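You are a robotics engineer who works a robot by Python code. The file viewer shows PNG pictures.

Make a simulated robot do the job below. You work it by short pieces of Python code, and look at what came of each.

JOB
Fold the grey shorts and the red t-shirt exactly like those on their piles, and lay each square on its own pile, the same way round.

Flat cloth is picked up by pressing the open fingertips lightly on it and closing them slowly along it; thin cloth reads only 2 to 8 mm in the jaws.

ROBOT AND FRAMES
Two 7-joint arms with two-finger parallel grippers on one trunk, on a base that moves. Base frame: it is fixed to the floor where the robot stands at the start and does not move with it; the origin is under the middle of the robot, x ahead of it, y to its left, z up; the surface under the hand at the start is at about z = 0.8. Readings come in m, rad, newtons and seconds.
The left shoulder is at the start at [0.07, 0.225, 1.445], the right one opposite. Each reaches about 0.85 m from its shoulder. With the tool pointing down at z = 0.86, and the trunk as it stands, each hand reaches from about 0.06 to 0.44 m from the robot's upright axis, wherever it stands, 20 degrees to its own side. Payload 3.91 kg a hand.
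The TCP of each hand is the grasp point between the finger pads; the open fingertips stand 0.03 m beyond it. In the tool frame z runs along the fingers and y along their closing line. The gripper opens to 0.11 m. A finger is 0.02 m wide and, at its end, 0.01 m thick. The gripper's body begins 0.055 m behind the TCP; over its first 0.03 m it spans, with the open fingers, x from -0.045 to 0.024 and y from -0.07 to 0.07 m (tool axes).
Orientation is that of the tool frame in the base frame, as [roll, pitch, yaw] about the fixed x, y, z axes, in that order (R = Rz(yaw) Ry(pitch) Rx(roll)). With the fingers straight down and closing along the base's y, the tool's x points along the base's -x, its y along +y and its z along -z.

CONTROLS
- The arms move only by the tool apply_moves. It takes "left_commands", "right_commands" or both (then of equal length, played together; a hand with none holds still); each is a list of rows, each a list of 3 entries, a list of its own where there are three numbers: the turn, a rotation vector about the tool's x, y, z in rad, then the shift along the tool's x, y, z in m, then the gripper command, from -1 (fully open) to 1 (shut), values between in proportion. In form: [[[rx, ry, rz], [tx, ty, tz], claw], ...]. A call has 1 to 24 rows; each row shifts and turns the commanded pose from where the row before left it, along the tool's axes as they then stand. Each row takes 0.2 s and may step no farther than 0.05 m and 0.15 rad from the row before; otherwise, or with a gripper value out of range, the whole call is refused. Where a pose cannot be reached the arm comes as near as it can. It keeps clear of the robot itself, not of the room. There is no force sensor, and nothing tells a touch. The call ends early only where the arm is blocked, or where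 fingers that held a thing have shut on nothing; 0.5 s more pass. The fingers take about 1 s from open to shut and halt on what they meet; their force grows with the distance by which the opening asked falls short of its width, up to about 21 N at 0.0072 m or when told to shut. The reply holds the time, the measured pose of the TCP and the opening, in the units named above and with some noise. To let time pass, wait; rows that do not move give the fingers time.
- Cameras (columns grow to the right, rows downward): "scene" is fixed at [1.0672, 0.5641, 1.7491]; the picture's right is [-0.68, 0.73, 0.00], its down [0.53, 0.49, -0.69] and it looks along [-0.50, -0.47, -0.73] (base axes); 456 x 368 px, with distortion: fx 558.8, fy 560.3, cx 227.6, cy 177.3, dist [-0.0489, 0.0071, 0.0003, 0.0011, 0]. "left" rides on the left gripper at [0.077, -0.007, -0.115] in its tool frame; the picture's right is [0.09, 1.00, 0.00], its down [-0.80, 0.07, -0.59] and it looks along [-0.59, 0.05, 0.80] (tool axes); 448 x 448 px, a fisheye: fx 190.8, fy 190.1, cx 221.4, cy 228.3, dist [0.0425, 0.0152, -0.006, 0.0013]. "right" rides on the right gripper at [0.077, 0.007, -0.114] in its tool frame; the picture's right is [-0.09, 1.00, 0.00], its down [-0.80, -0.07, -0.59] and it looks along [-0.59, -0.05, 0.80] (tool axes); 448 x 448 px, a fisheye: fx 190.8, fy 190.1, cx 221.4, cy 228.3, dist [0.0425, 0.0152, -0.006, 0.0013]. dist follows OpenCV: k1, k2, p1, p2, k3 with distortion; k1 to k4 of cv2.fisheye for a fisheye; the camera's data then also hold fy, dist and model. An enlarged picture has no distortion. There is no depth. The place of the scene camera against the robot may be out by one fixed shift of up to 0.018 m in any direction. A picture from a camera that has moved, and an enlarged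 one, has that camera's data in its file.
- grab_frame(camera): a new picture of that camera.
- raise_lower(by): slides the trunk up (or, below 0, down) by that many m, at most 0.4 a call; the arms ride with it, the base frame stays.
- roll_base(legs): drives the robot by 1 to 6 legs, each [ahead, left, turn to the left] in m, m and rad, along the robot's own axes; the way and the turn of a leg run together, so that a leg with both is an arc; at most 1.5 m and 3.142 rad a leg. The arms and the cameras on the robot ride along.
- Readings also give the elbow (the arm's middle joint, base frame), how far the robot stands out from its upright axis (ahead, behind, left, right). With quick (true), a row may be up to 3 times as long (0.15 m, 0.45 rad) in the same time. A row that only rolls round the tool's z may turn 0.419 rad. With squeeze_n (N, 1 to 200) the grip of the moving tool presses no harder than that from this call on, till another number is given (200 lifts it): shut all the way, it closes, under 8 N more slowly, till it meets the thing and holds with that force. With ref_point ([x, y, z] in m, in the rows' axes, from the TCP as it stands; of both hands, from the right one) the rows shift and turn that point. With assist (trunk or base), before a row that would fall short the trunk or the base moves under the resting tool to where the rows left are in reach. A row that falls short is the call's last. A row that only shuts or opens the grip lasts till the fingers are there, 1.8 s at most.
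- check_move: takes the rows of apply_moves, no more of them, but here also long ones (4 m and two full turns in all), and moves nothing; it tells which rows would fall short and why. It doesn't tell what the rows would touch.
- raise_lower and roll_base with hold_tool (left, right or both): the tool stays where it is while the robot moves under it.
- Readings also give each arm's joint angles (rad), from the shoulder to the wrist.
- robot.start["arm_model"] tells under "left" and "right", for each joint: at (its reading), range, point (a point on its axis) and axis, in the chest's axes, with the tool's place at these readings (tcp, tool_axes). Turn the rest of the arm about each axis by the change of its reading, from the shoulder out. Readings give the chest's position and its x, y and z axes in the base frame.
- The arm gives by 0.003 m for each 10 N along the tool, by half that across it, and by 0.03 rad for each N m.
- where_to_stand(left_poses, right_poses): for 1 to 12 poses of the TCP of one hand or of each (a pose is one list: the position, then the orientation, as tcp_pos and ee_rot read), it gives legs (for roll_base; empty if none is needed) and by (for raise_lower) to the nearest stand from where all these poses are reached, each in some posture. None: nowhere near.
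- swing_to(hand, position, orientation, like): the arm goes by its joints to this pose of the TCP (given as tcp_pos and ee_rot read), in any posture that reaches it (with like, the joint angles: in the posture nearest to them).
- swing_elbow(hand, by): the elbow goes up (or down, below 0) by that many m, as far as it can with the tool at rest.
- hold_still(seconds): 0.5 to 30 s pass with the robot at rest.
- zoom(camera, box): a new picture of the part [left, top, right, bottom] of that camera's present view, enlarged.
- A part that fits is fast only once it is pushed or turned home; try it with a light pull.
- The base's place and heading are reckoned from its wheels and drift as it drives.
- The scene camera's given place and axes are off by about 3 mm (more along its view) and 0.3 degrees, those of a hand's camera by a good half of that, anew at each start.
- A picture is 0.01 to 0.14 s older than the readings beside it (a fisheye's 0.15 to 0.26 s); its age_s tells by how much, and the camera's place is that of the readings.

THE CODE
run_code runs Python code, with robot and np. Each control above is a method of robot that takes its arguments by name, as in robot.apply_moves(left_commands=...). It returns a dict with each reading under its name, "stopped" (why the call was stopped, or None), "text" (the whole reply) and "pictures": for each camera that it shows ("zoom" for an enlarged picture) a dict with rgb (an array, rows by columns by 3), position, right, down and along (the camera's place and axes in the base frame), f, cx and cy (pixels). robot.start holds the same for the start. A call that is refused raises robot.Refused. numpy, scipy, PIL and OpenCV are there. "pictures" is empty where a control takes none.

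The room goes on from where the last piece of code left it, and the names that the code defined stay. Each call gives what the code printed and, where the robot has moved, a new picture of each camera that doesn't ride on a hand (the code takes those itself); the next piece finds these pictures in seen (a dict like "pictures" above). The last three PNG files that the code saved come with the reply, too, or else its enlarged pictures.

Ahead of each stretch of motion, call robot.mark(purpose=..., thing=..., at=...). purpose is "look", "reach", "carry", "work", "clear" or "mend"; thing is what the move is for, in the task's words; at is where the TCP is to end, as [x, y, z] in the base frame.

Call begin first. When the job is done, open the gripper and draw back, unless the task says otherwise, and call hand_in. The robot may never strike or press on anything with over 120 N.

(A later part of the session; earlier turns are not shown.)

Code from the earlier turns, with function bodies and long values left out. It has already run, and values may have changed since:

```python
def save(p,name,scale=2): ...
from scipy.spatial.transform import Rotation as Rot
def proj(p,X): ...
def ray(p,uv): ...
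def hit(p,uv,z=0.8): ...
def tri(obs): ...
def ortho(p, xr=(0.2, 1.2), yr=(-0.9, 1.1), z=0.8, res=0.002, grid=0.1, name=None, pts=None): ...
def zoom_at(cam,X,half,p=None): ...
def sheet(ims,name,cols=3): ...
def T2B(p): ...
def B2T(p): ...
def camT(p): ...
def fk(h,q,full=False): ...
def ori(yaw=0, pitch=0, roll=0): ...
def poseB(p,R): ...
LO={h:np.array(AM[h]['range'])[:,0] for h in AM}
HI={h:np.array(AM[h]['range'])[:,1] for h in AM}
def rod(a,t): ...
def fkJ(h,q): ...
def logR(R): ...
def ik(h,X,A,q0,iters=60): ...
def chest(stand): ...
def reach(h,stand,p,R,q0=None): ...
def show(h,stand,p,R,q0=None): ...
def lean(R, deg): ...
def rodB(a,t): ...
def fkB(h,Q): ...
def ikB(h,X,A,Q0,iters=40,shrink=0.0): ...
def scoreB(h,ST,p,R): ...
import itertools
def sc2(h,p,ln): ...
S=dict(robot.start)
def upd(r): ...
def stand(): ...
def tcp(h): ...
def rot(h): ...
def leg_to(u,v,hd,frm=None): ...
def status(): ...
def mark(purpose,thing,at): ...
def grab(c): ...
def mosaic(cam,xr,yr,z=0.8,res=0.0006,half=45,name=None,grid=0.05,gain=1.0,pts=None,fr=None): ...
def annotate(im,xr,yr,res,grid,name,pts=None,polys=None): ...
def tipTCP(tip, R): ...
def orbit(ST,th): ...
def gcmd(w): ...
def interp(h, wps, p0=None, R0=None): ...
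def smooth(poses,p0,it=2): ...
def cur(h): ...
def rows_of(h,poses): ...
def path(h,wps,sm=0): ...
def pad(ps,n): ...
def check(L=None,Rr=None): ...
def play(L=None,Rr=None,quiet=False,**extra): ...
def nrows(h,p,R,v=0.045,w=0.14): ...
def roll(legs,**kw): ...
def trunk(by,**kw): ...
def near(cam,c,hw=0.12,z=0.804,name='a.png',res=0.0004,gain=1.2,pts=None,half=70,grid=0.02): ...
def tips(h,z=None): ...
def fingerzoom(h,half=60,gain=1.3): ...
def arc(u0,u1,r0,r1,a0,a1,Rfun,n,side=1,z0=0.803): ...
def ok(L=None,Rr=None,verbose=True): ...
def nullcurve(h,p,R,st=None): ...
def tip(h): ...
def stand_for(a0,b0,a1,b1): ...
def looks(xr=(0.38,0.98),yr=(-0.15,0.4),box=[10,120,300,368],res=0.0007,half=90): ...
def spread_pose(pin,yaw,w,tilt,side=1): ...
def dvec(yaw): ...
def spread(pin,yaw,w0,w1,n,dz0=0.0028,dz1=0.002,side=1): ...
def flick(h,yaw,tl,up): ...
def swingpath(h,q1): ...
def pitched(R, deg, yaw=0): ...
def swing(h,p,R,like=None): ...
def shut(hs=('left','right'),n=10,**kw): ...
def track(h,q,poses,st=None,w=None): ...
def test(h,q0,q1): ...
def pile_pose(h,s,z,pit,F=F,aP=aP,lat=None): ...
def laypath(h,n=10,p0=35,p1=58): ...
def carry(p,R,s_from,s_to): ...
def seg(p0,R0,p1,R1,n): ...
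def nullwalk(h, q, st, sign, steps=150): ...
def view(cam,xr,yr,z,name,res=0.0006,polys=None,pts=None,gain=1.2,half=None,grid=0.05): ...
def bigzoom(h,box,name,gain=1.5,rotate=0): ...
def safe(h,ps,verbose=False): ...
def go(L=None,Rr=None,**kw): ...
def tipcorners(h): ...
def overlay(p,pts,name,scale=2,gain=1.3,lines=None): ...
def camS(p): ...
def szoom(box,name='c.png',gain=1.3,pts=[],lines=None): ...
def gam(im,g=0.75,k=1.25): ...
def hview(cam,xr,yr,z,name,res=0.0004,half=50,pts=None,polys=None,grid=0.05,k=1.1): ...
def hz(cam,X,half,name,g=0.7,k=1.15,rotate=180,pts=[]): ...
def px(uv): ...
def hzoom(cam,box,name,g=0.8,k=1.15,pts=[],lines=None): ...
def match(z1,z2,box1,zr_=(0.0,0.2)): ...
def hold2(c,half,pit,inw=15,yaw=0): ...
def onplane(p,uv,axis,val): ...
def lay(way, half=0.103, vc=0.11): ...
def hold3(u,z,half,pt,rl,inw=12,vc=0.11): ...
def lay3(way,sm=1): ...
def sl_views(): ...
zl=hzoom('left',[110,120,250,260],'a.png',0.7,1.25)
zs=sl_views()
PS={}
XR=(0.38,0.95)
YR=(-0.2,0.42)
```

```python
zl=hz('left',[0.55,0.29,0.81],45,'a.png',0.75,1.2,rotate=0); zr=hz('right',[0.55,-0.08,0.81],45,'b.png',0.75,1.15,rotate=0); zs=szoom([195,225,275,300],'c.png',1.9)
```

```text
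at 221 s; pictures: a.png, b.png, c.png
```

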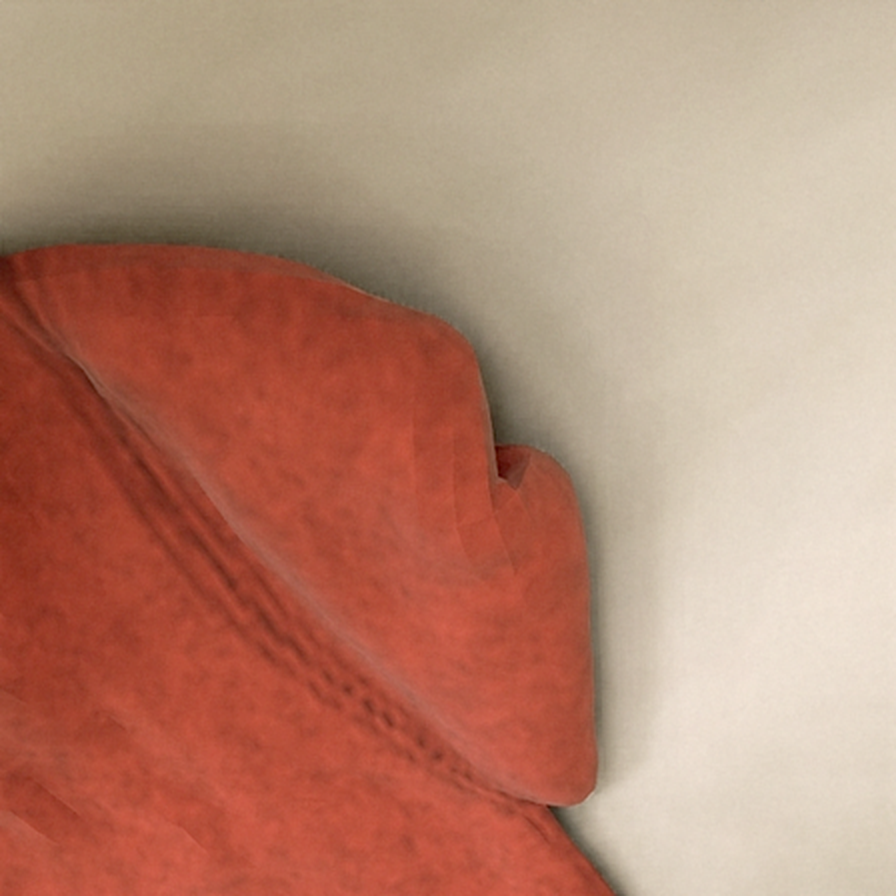

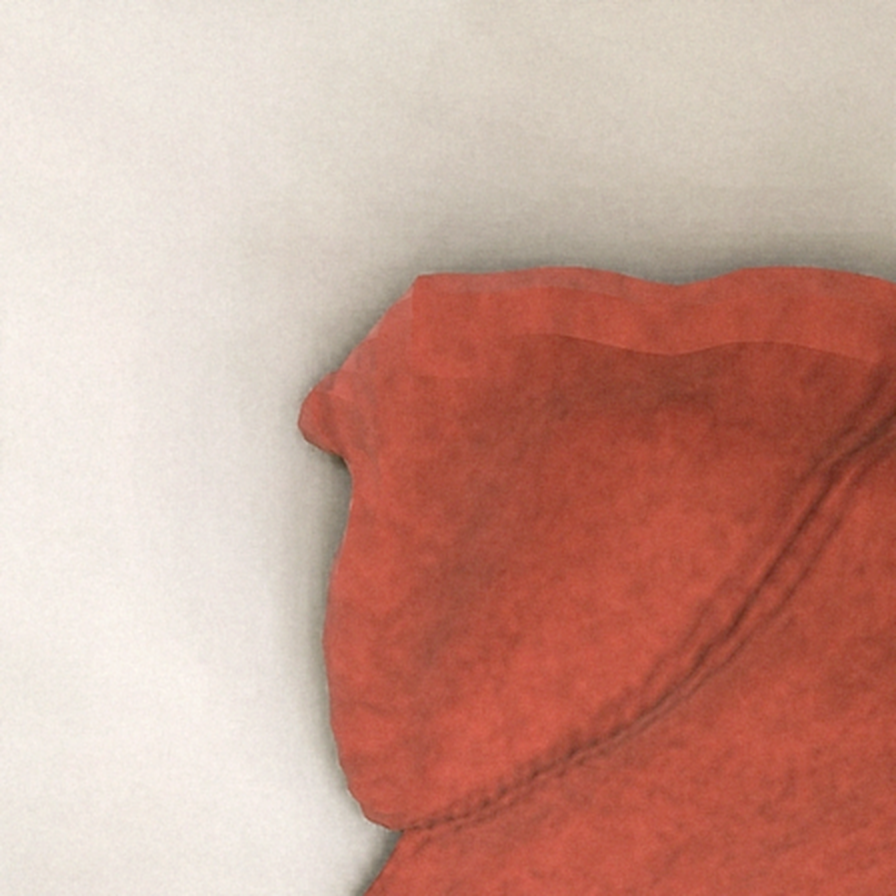

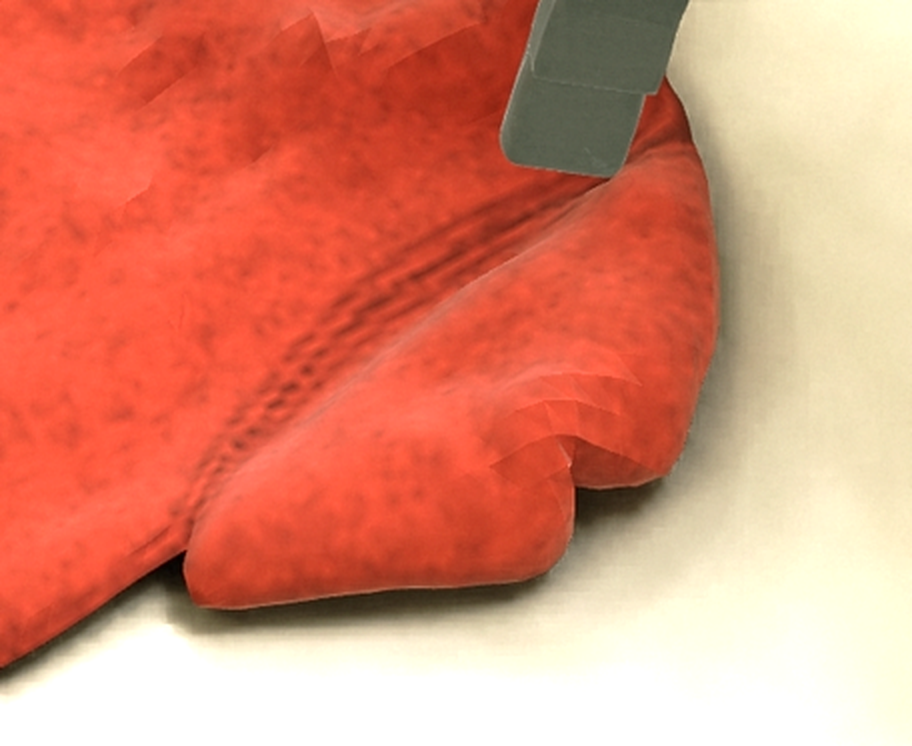

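```python
SL={'left':dict(e=np.array([0.560,0.308]),yaw=-22,s=1),'right':dict(e=np.array([0.553,-0.103]),yaw=26,s=-1)}
for h,d in SL.items():
    R=ori(d['yaw']); d['R']=R; d['n']=R[:2,1]*d['s']; d['c']=d['e']+d['n']*(0.008-0.028)
mark('mend','red t-shirt',[*SL['left']['c'],0.836])
PS={h:path(h,[([*d['c'],0.875],d['R'],gcmd(0.056),4),([*d['c'],0.836],None,None,3)]) for h,d in SL.items()}
go(PS['left'],PS['right']); a=[fingerzoom('left',90),fingerzoom('right',90)]
shut(n=6); sheet(a+[fingerzoom('left',90),fingerzoom('right',90)],'a.png',2)
zs=szoom([110,120,290,300],'c.png',1.4)
```

```text
left 7 rows; max turn 0.072 step 0.037
right 7 rows; max turn 0.059 step 0.036
every row is in reach
left off [ 0.0002 -0.0028 -0.0003] ang 0.006 open 0.0549
right off [-0.0005 -0.0001 -0.0013] ang 0.004 open 0.0554
left off [ 0.0004 -0.0027  0.0005] ang 0.005 open 0.0083
right off [-0.0002 -0.0004 -0.0005] ang 0.004 open 0.0044
at 236 s; pictures: scene, a.png, c.png
```

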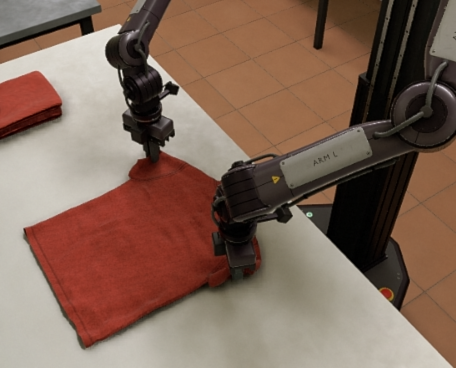

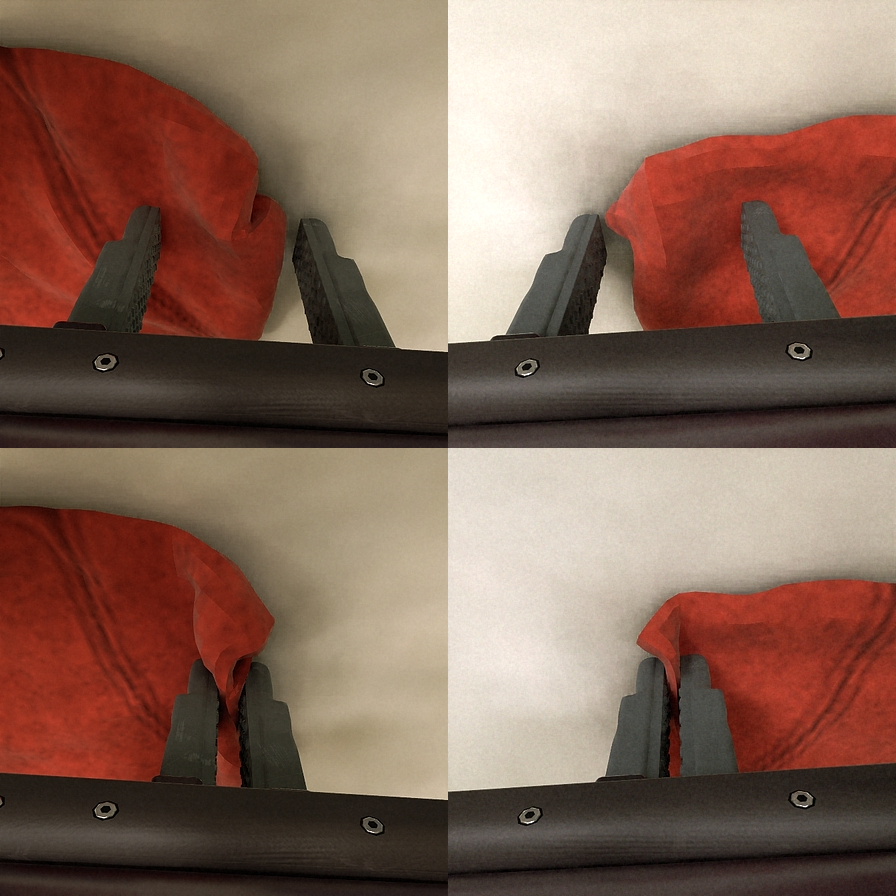

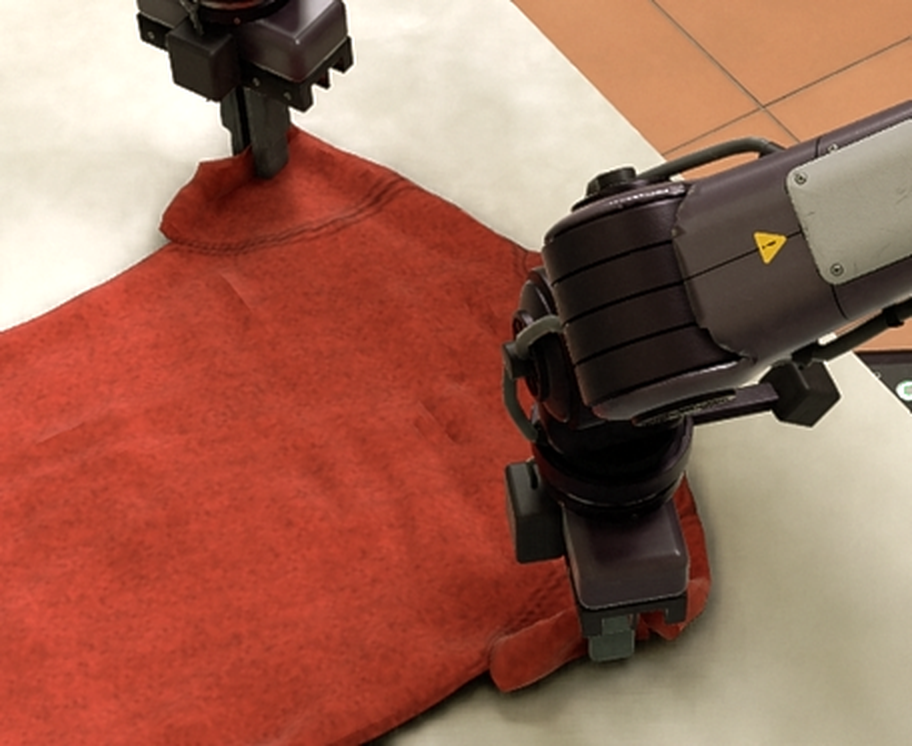

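```python
def sl_pose(h,inw,z,tilt):
    d=SL[h]; R=ori(d['yaw'],0,d['s']*tilt); return tipTCP([*(d['c']-d['n']*inw),z],R),R
PS={h:path(h,[(*sl_pose(h,0.018,0.858,25),None,5)]) for h in SL}
for h in PS: safe(h,PS[h],True)
go(PS['left'],PS['right']); sheet([fingerzoom('left',90),fingerzoom('right',90)],'a.png',2)
zs=szoom([110,120,290,300],'c.png',1.4)
```

```text
left elbow vmax 0.44 zmin 1.23 q [ 0.72  0.28 -1.27  1.08 -1.22 -1.11  1.78] err 0.000
right elbow vmax -0.21 zmin 1.22 q [ 0.66  0.39 -1.24  1.21 -1.17 -1.15  1.67] err 0.000
left 5 rows; max turn 0.087 step 0.012
right 5 rows; max turn 0.087 step 0.012
every row is in reach
left off [ 0.0003 -0.0022  0.    ] ang 0.005 open 0.0078
right off [-0.0006 -0.0006 -0.0011] ang 0.003 open 0.0044
at 237 s; pictures: scene, a.png, c.png
```

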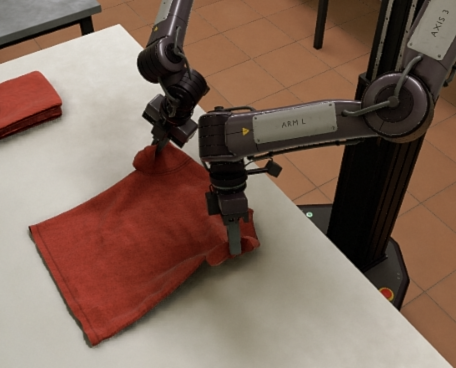

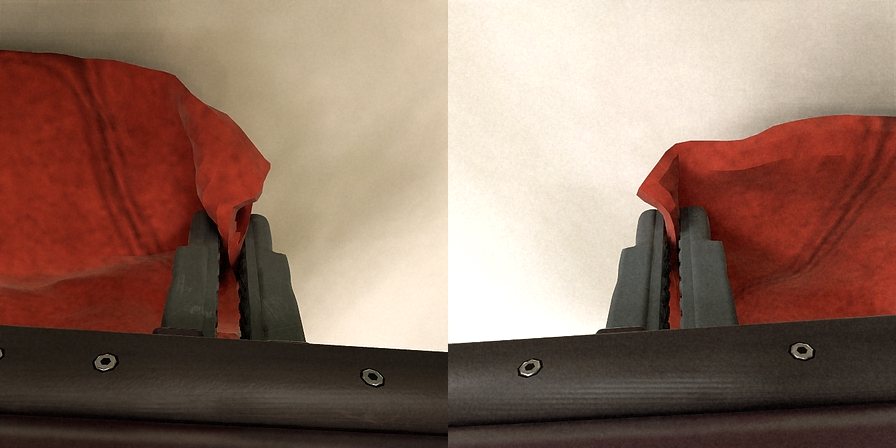

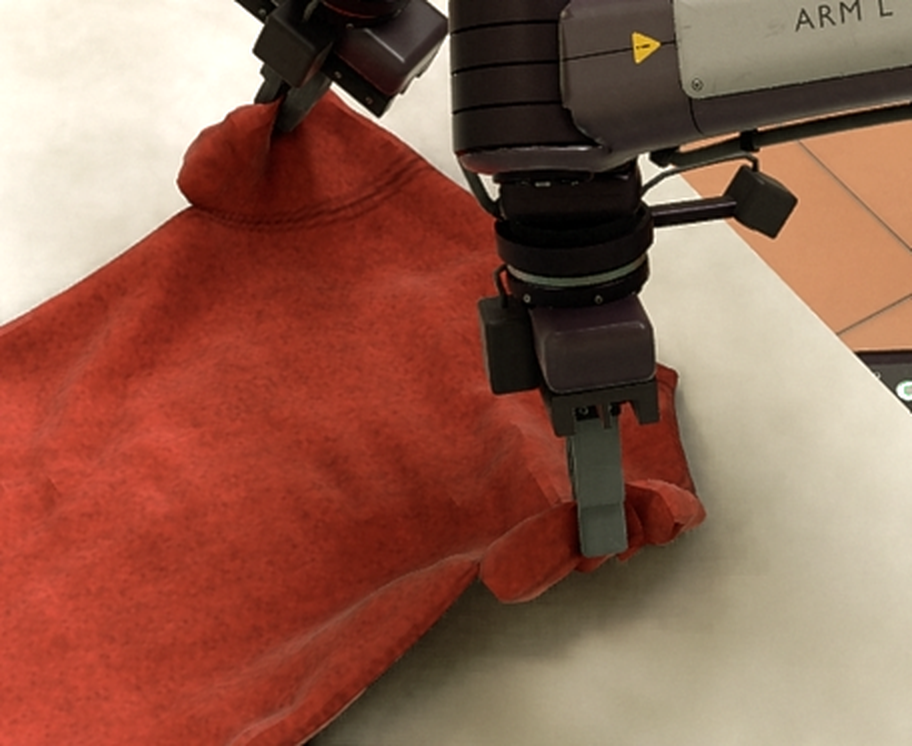

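```python
zs=szoom([200,220,268,280],'c.png',2.0); zl=hzoom('left',[180,130,280,230],'a.png',0.7,1.2); zr=hzoom('right',[170,130,270,230],'b.png',0.7,1.2)
```

```text
at 237 s; pictures: c.png, a.png, b.png
```

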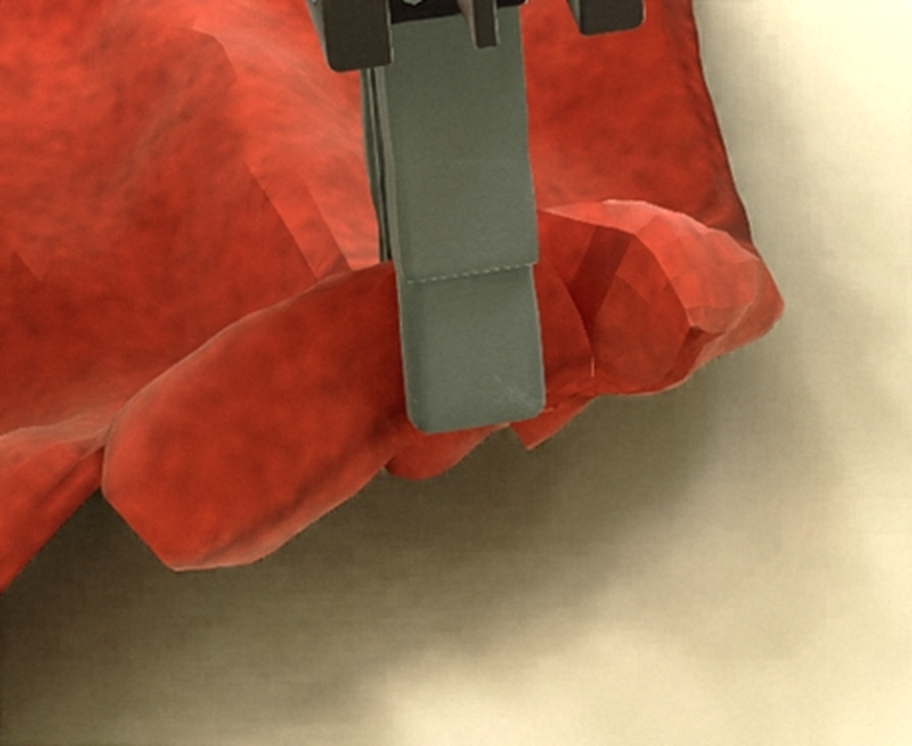

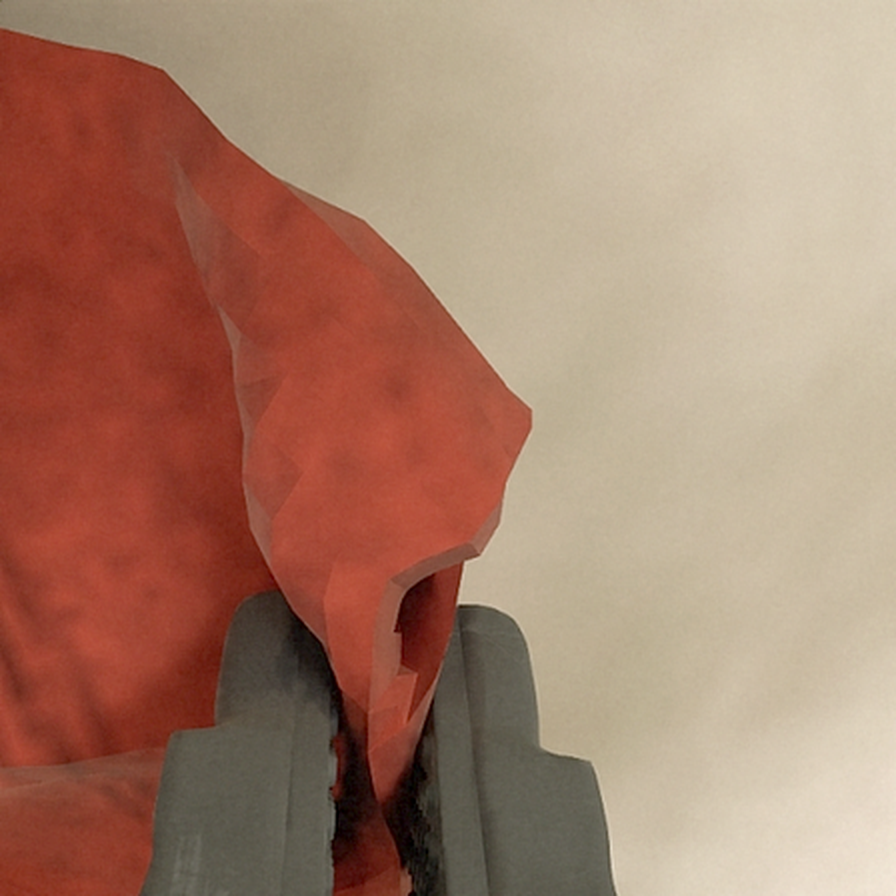

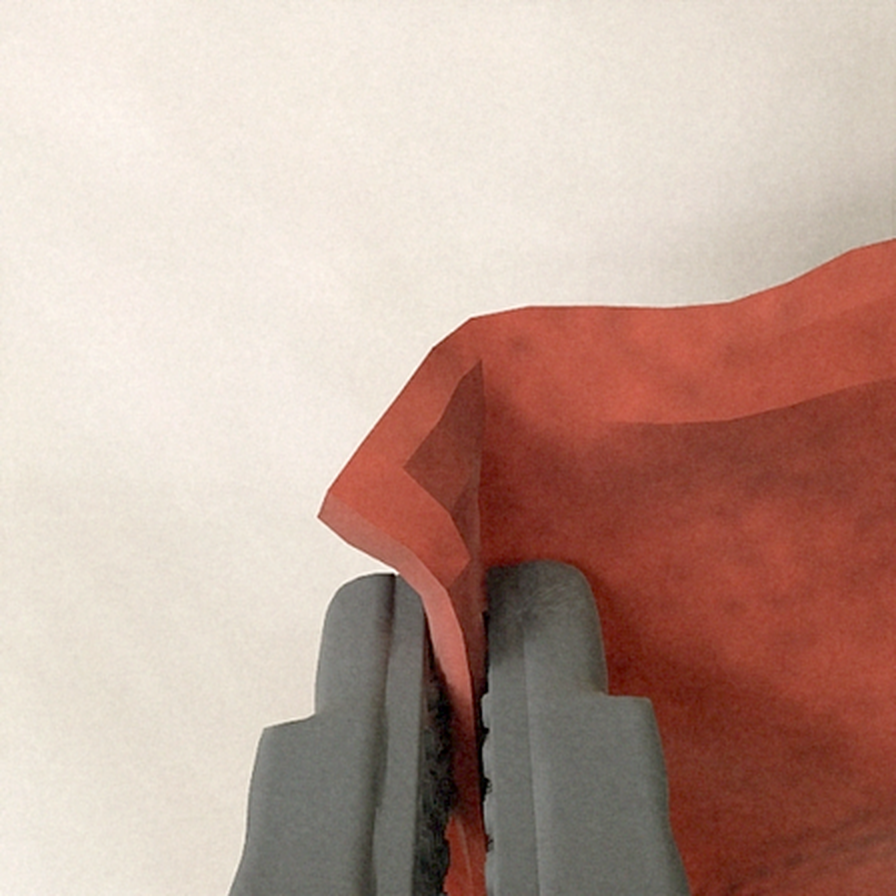

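```python
def scoreE(h,ST,p,R):
    Rc=Rot.from_euler('z',ST[:,2:3],degrees=True).as_matrix(); c=ST[:,[0,1,3]]
    X=np.einsum('nji,nj->ni',Rc,np.array(p)-c); A=Rc.transpose(0,2,1)@R; best=np.full(len(ST),-9.)
    for s in ([1.2,0.5,-1.7,1.4,-1.0,-0.3,2.0],[1.2,0.5,-1.7,1.4,-1.0,-0.3,0.5]):
        Q,e,m,pts=ikB(h,X,A,np.tile(s,(len(ST),1)).astype(float))
        best=np.maximum(best,np.minimum(m,0.4)-20*np.maximum(e-0.002,0)-5*np.maximum(0,0.95-(pts[:,3,2]+ST[:,3])))
    return best
ST=np.array(list(itertools.product([0.16,0.2,0.24,0.28],np.arange(-0.25,0.31,0.05),np.arange(-30,61,10),[1.24,1.3,1.36,1.44])),float)
def tp(p,R): return tipTCP(p,R),R
base=[scoreE('left',ST,*tp([0.5525,0.289,0.805],ori(-22))),scoreE('right',ST,*tp([0.855,0.255,0.80],ori(0)))]
for lw,ls,yw in [(50,50,22),(50,40,10),(40,35,10)]:
    s=np.array(base+[scoreE('left',ST,*tp([0.553,0.10,0.82],ori(yw,0,ls))),scoreE('right',ST,*tp([0.855,0.125,0.82],ori(0,0,lw)))]); m=s.min(0)
    print(lw,ls,yw)
    for i in np.argsort(-m)[:6]: print('  ',np.round(ST[i],2),np.round(s[:,i],2))
```

```text
50 50 22
   [ 0.28 -0.15 60.    1.3 ] [0.25 0.39 0.03 0.4 ]
   [ 0.28 -0.05 40.    1.36] [0.34 0.03 0.03 0.4 ]
   [ 0.28 -0.1  50.    1.36] [0.33 0.05 0.   0.4 ]
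   [ 0.28 -0.   30.    1.36] [ 0.35 -0.12  0.    0.4 ]
   [ 0.24 -0.1  50.    1.3 ] [ 0.26  0.06 -0.2   0.4 ]
   [ 0.28 -0.1  60.    1.3 ] [ 0.25  0.23 -0.2   0.4 ]
50 40 10
   [ 0.28 -0.15 60.    1.3 ] [0.25 0.39 0.13 0.4 ]
   [ 0.28 -0.   40.    1.36] [0.32 0.4  0.1  0.4 ]
   [ 0.28 -0.1  60.    1.3 ] [0.25 0.23 0.09 0.4 ]
   [ 0.28 -0.05 50.    1.36] [0.32 0.4  0.09 0.4 ]
   [ 0.28  0.05 30.    1.36] [0.32 0.35 0.07 0.4 ]
   [ 0.24 -0.15 60.    1.3 ] [0.11 0.06 0.06 0.4 ]
40 35 10
   [ 0.28 -0.15 60.    1.3 ] [0.25 0.39 0.16 0.4 ]
   [ 0.28 -0.05 50.    1.36] [0.32 0.4  0.14 0.4 ]
   [ 0.28 -0.   40.    1.36] [0.32 0.4  0.13 0.4 ]
   [ 0.28 -0.1  60.    1.3 ] [0.25 0.23 0.12 0.38]
   [ 0.28 -0.1  60.    1.36] [0.3  0.39 0.1  0.4 ]
   [ 2.8e-01 -5.0e-02  6.0e+01  1.3e+00] [0.24 0.15 0.08 0.3 ]
at 237 s; pictures: none, as the robot has not moved
```

```python
import inspect
status()
print(SL)
```

```text
t 237.3 stand [0.085 0.113 0.035 1.442]
  left [0.5413 0.2588 0.8852] z [ 0.16  0.39 -0.91] y [0.34 0.84 0.42] open 0.0078 q [ 0.71  0.29 -1.28  1.12 -1.26 -1.13  1.83] elb [0.35 0.41 1.22]
  right [ 0.5302 -0.058   0.8841] z [ 0.19 -0.38 -0.91] y [-0.4   0.81 -0.42] open 0.0044 q [ 0.65  0.41 -1.25  1.25 -1.19 -1.16  1.71] elb [ 0.33 -0.21  1.22]
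{'left': {'e': array([0.56 , 0.308]), 'yaw': -22, 's': 1, 'R': array([[-0.92718385,  0.37460659,  0.        ],
       [ 0.37460659,  0.92718385,  0.        ],
       [ 0.        ,  0.        , -1.        ]]), 'n': array([0.37460659, 0.92718385]), 'c': array([0.55250787, 0.28945632])}, 'right': {'e': array([ 0.553, -0.103]), 'yaw': 26, 's': -1, 'R': array([[-0.89879405, -0.43837115,  0.        ],
       [-0.43837115,  0.89879405,  0.        ],
       [ 0.        ,  0.        , -1.        ]]), 'n': array([ 0.43837115, -0.89879405]), 'c': array([ 0.54423258, -0.08502412])}}
at 237 s; pictures: none, as the robot has not moved
```

```python
p=grab('scene'); save(p['rgb'],'sc.png') if False else None
from PIL import Image
Image.fromarray(p['rgb']).resize((1368,1104),Image.LANCZOS).save('sc.png')
hview('scene',(0.38,0.98),(-0.25,0.45),0.803,'top.png',res=0.0007)
```

```text
at 237 s; pictures: sc.png, top.png
```

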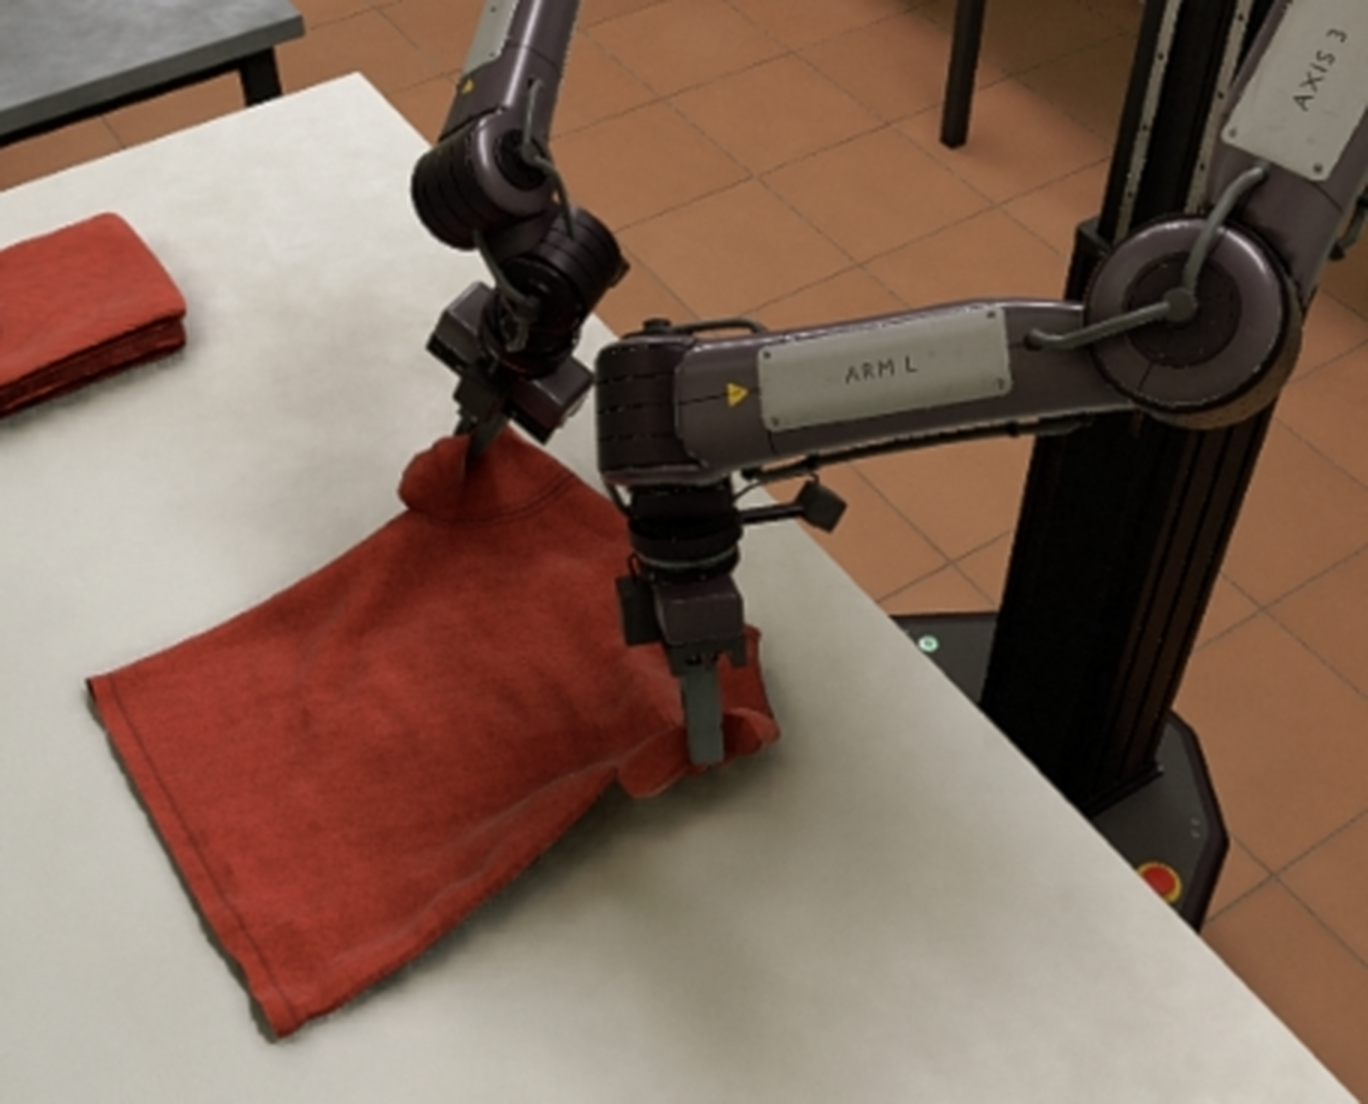

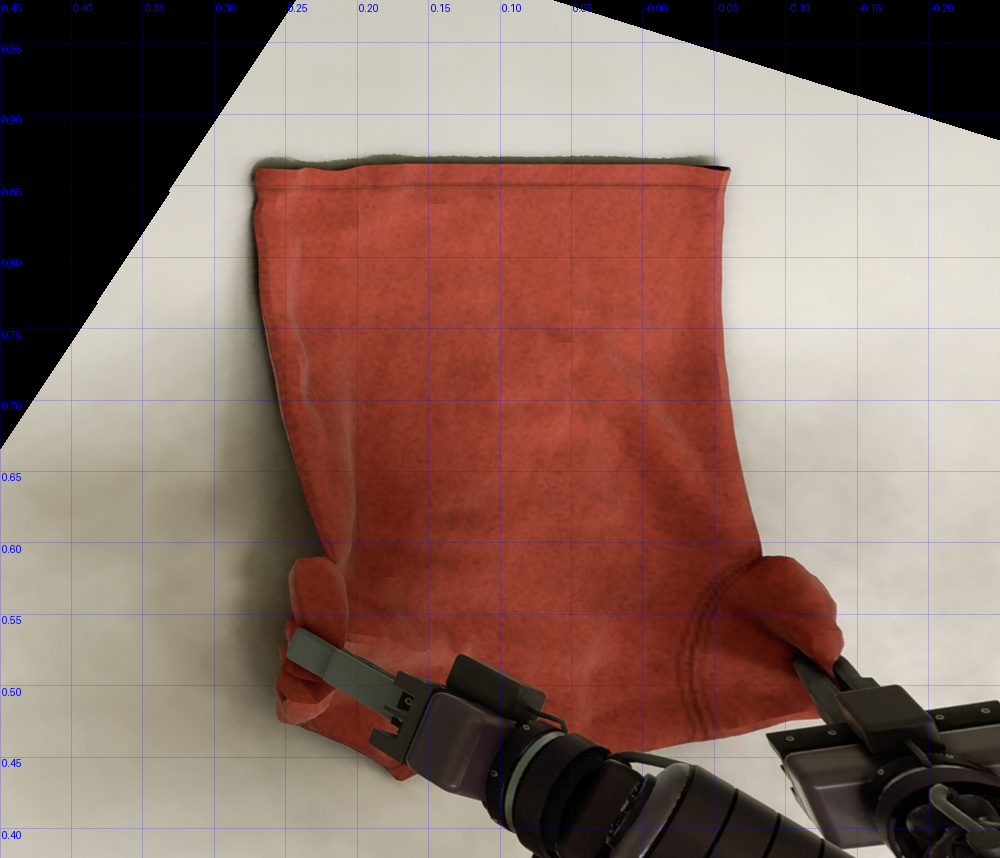

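```python
pr=grab('right'); pl=grab('left')
Image.fromarray(np.hstack([gam(pl['rgb'],0.8,1.1),gam(pr['rgb'],0.8,1.1)])).rotate(180).resize((1792,896),Image.LANCZOS).save('h.png')
p=camT(pr); print(proj(p,np.array([0.75,-0.36,0.83])),proj(p,np.array([0.85,-0.35,0.83])),proj(p,np.array([0.65,-0.36,0.83])))
z=hz('right',[0.76,-0.36,0.83],38,'a.png')
z=szoom([0,60,76,150],'b.png')
```

```text
[ 84.51292511 204.02787001] [ 94.44006737 234.11542059] [ 76.63928956 165.80333493]
at 237 s; pictures: h.png, a.png, b.png
```

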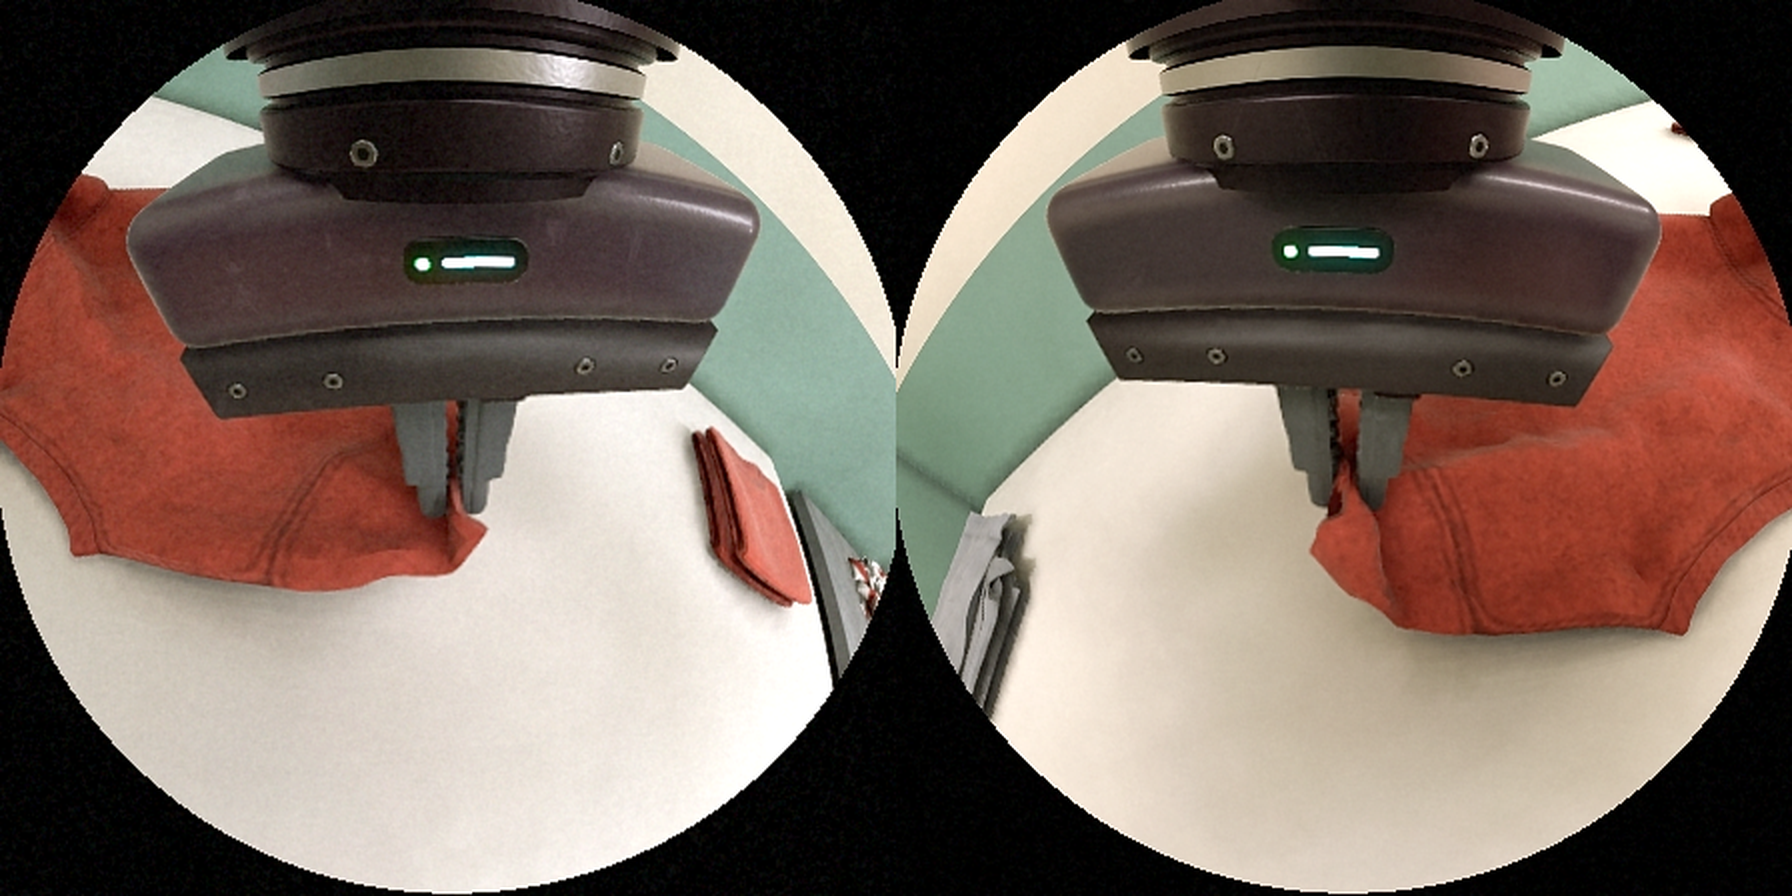

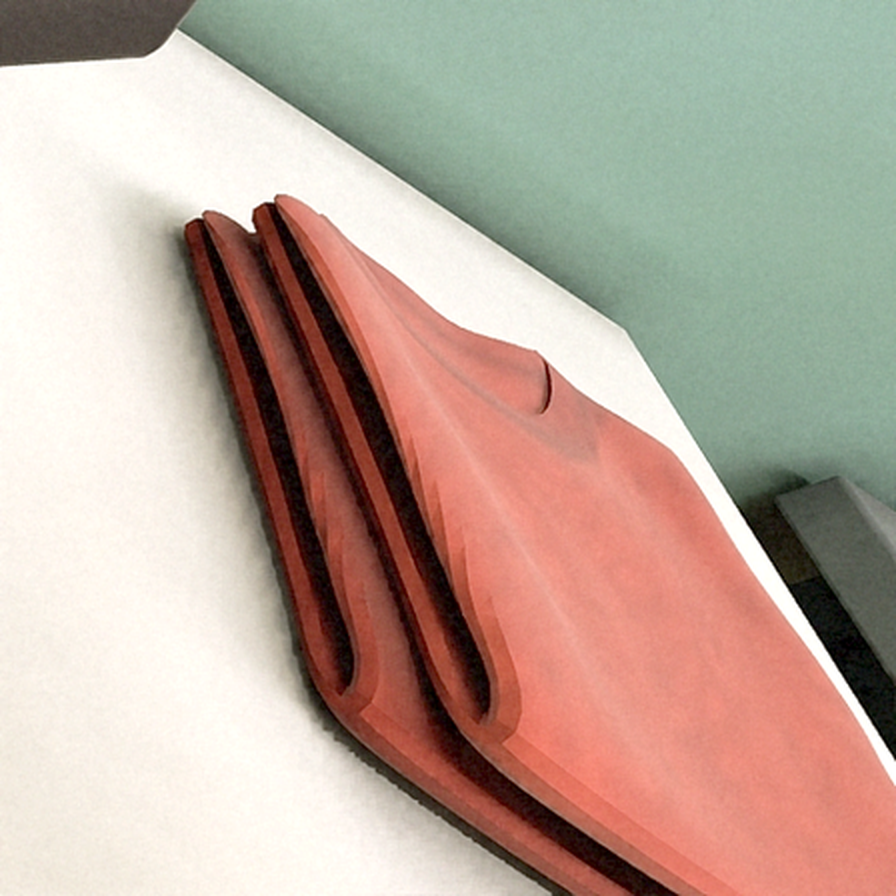

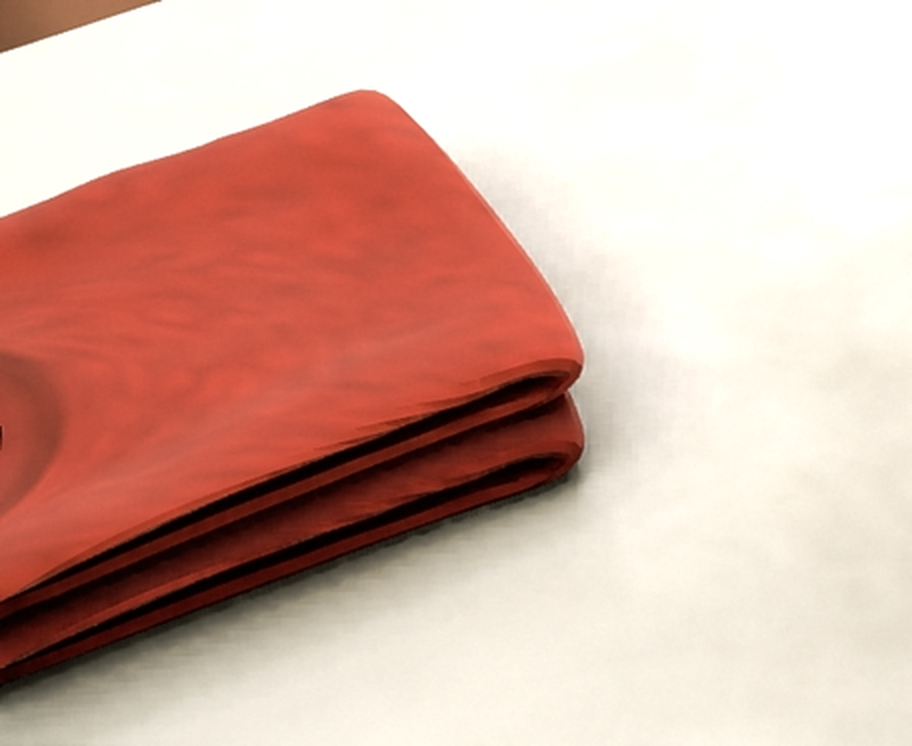

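```python
def at_px(z,x,y,rot180=True):  # pixel of the 2x saved picture -> zoom pixel
    H,W=z['rgb'].shape[:2]; u,v=x/2,y/2
    return (W-u,H-v) if rot180 else (u,v)
z=hz('right',[0.76,-0.36,0.83],38,'a.png')
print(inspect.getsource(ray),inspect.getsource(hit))
for nm,(x,y) in dict(hem_low=(187,225),sh_low=(207,213),hem_top=(256,210),sh_top=(282,197),fold_top=(495,760),fold_low=(340,715)).items():
    o,d=z['position'],ray(z,at_px(z,x,y)); d=d[1] if isinstance(d,tuple) else d
    t=(-0.352-o[1])/d[1] if 'fold' not in nm else (-0.362-o[1])/d[1]; print(nm,np.round(o+t*d,3))
print(LO,HI)
```

```text
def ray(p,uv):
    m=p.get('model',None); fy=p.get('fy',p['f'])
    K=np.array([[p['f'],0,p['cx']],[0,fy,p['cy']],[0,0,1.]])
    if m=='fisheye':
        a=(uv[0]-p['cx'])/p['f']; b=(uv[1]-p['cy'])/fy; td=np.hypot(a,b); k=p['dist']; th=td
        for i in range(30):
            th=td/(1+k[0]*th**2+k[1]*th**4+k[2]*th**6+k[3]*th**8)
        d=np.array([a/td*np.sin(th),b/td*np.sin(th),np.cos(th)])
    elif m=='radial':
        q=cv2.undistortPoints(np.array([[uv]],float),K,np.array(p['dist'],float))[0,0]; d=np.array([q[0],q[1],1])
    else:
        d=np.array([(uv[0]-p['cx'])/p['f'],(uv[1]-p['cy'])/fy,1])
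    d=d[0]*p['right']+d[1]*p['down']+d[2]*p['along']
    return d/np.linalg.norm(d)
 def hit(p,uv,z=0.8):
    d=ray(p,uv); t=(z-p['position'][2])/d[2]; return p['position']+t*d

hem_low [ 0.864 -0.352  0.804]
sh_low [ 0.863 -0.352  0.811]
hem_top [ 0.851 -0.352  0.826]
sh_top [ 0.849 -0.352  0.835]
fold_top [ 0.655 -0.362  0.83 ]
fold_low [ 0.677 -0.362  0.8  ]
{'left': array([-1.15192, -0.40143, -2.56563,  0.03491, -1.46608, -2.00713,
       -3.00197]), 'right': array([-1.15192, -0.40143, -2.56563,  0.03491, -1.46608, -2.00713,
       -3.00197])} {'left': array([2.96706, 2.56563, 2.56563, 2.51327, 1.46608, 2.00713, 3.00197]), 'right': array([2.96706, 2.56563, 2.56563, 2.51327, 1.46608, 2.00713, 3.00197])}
at 237 s; pictures: a.png
```

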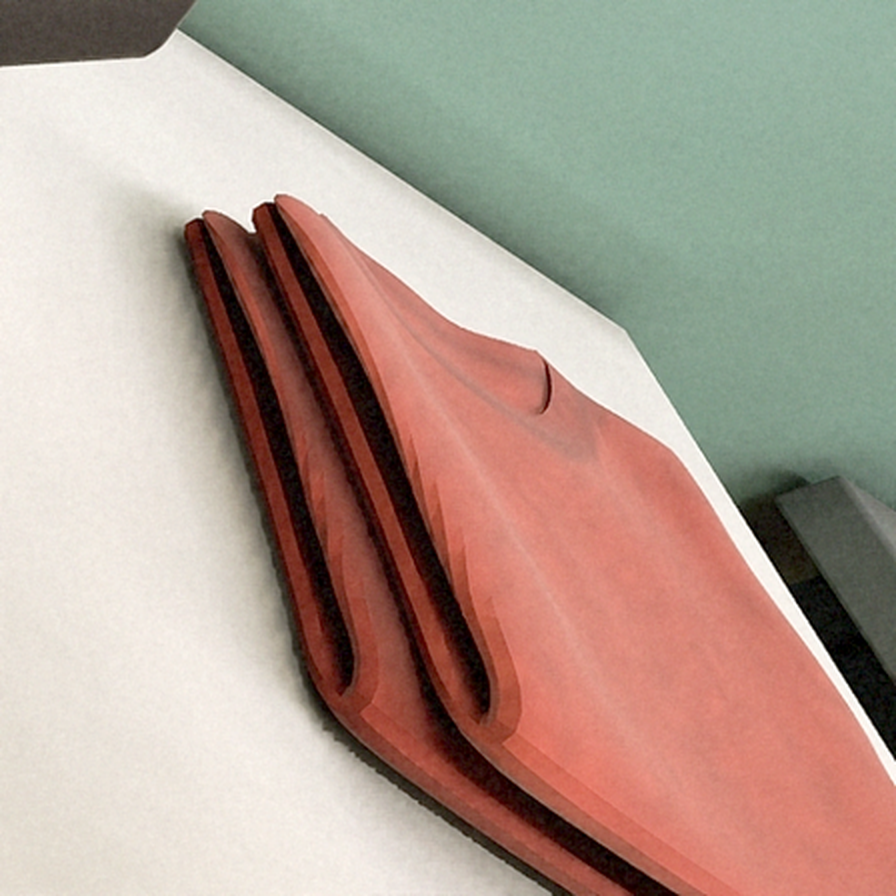

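```python
def holdsim(h,q,p,R,s0,s1,n=12,trunk_first=False):
    out=[]; s0=np.array(s0,float); s1=np.array(s1,float)
    sts=[np.r_[s0[:3]+(s1[:3]-s0[:3])*k/n,s0[3]] for k in range(1,n+1)]+[np.r_[s1[:3],s0[3]+(s1[3]-s0[3])*k/4] for k in range(1,5)]
    for st in sts:
        o=track(h,q,[(p,R)],st)[0]; q=o[0]; out.append(o)
    return out
def marg(h,q): return np.minimum(q-LO[h],HI[h]-q).min()
def foldL(yaw_end=10,lean=40):
    return [sl_pose('left',0.018,0.858,25), tp([0.55,0.22,0.875],ori(-8,0,28)), tp([0.553,0.15,0.85],ori(3,0,34)), tp([0.553,0.09,0.815],ori(yaw_end,0,lean))]
def foldR(l0=0,l1=45):
    return [tp([0.85,0.255,0.85],ori(0,0,l0)),tp([0.85,0.255,0.80],ori(0,0,l0)), tp([0.85,0.20,0.85],ori(0,0,25)), tp([0.85,0.12,0.812],ori(0,0,l1))]
def chain(ps,n=4):
    o=[]
    for a,b in zip(ps[:-1],ps[1:]): o+=seg(*a,*b,n)
    return o
s0=stand(); res=[]
pL,RL=cur('left'); pR,RR=cur('right')
for u in (0.25,0.28):
  for v in (-0.05,0.0,0.05,0.1):
    for hd in (20,30,40,50):
      for cz in (1.32,1.36,1.40):
        s1=np.array([u,v,hd,cz])
        o=holdsim('left',S['left_joint angles'],pL,RL,s0,s1,8)
        o2=track('left',o[-1][0],chain(foldL()),s1)
        eL=max(x[2] for x in o+o2); mL=min(marg('left',x[0]) for x in o+o2)
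        p0,R0=carry(pR+[0,0,0.12],RR,s0,s1)
        q=track('right',S['right_joint angles'],seg(pR,RR,pR+[0,0,0.12],RR,3))[-1][0]
        o3=track('right',q,chain([(p0,R0)]+foldR()),s1)
        eR=max(x[2] for x in o3); mR=min(marg('right',x[0]) for x in o3)
        res.append((max(eL,eR),u,v,hd,cz,eL,mL,eR,mR))
res.sort(key=lambda r:(round(r[0],3),-min(r[6],r[8])))
for r in res[:15]: print(np.round(r,3))
```

```text
[0.00e+00 2.80e-01 5.00e-02 3.00e+01 1.36e+00 0.00e+00 1.00e-03 0.00e+00
 1.31e-01]
[ 0.     0.25   0.    40.     1.32   0.     0.     0.     0.133]
[ 0.     0.28   0.    40.     1.36   0.     0.     0.     0.135]
[ 0.     0.28   0.    40.     1.4    0.     0.     0.     0.079]
[ 0.    0.28  0.   50.    1.32  0.    0.    0.    0.  ]
[ 1.0e-03  2.8e-01 -5.0e-02  5.0e+01  1.4e+00  1.0e-03  7.0e-03  0.0e+00
  1.1e-01]
[1.00e-03 2.80e-01 0.00e+00 4.00e+01 1.32e+00 1.00e-03 0.00e+00 0.00e+00
 8.40e-02]
[4.00e-03 2.80e-01 1.00e-01 2.00e+01 1.36e+00 4.00e-03 0.00e+00 0.00e+00
 1.27e-01]
[6.0e-03 2.8e-01 5.0e-02 3.0e+01 1.4e+00 6.0e-03 0.0e+00 3.0e-03 9.2e-02]
[1.10e-02 2.50e-01 0.00e+00 4.00e+01 1.36e+00 1.10e-02 1.10e-02 0.00e+00
 1.31e-01]
[1.30e-02 2.50e-01 5.00e-02 3.00e+01 1.32e+00 1.30e-02 0.00e+00 0.00e+00
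 1.32e-01]
[1.30e-02 2.50e-01 5.00e-02 3.00e+01 1.36e+00 1.30e-02 0.00e+00 0.00e+00
 8.60e-02]
[1.50e-02 2.80e-01 5.00e-02 4.00e+01 1.32e+00 1.50e-02 0.00e+00 0.00e+00
 1.50e-02]
[2.20e-02 2.80e-01 0.00e+00 3.00e+01 1.36e+00 0.00e+00 5.00e-03 2.20e-02
 0.00e+00]
[ 2.4e-02  2.5e-01 -5.0e-02  5.0e+01  1.4e+00  2.4e-02  6.0e-03  2.4e-02
  0.0e+00]
at 237 s; pictures: none, as the robot has not moved
```

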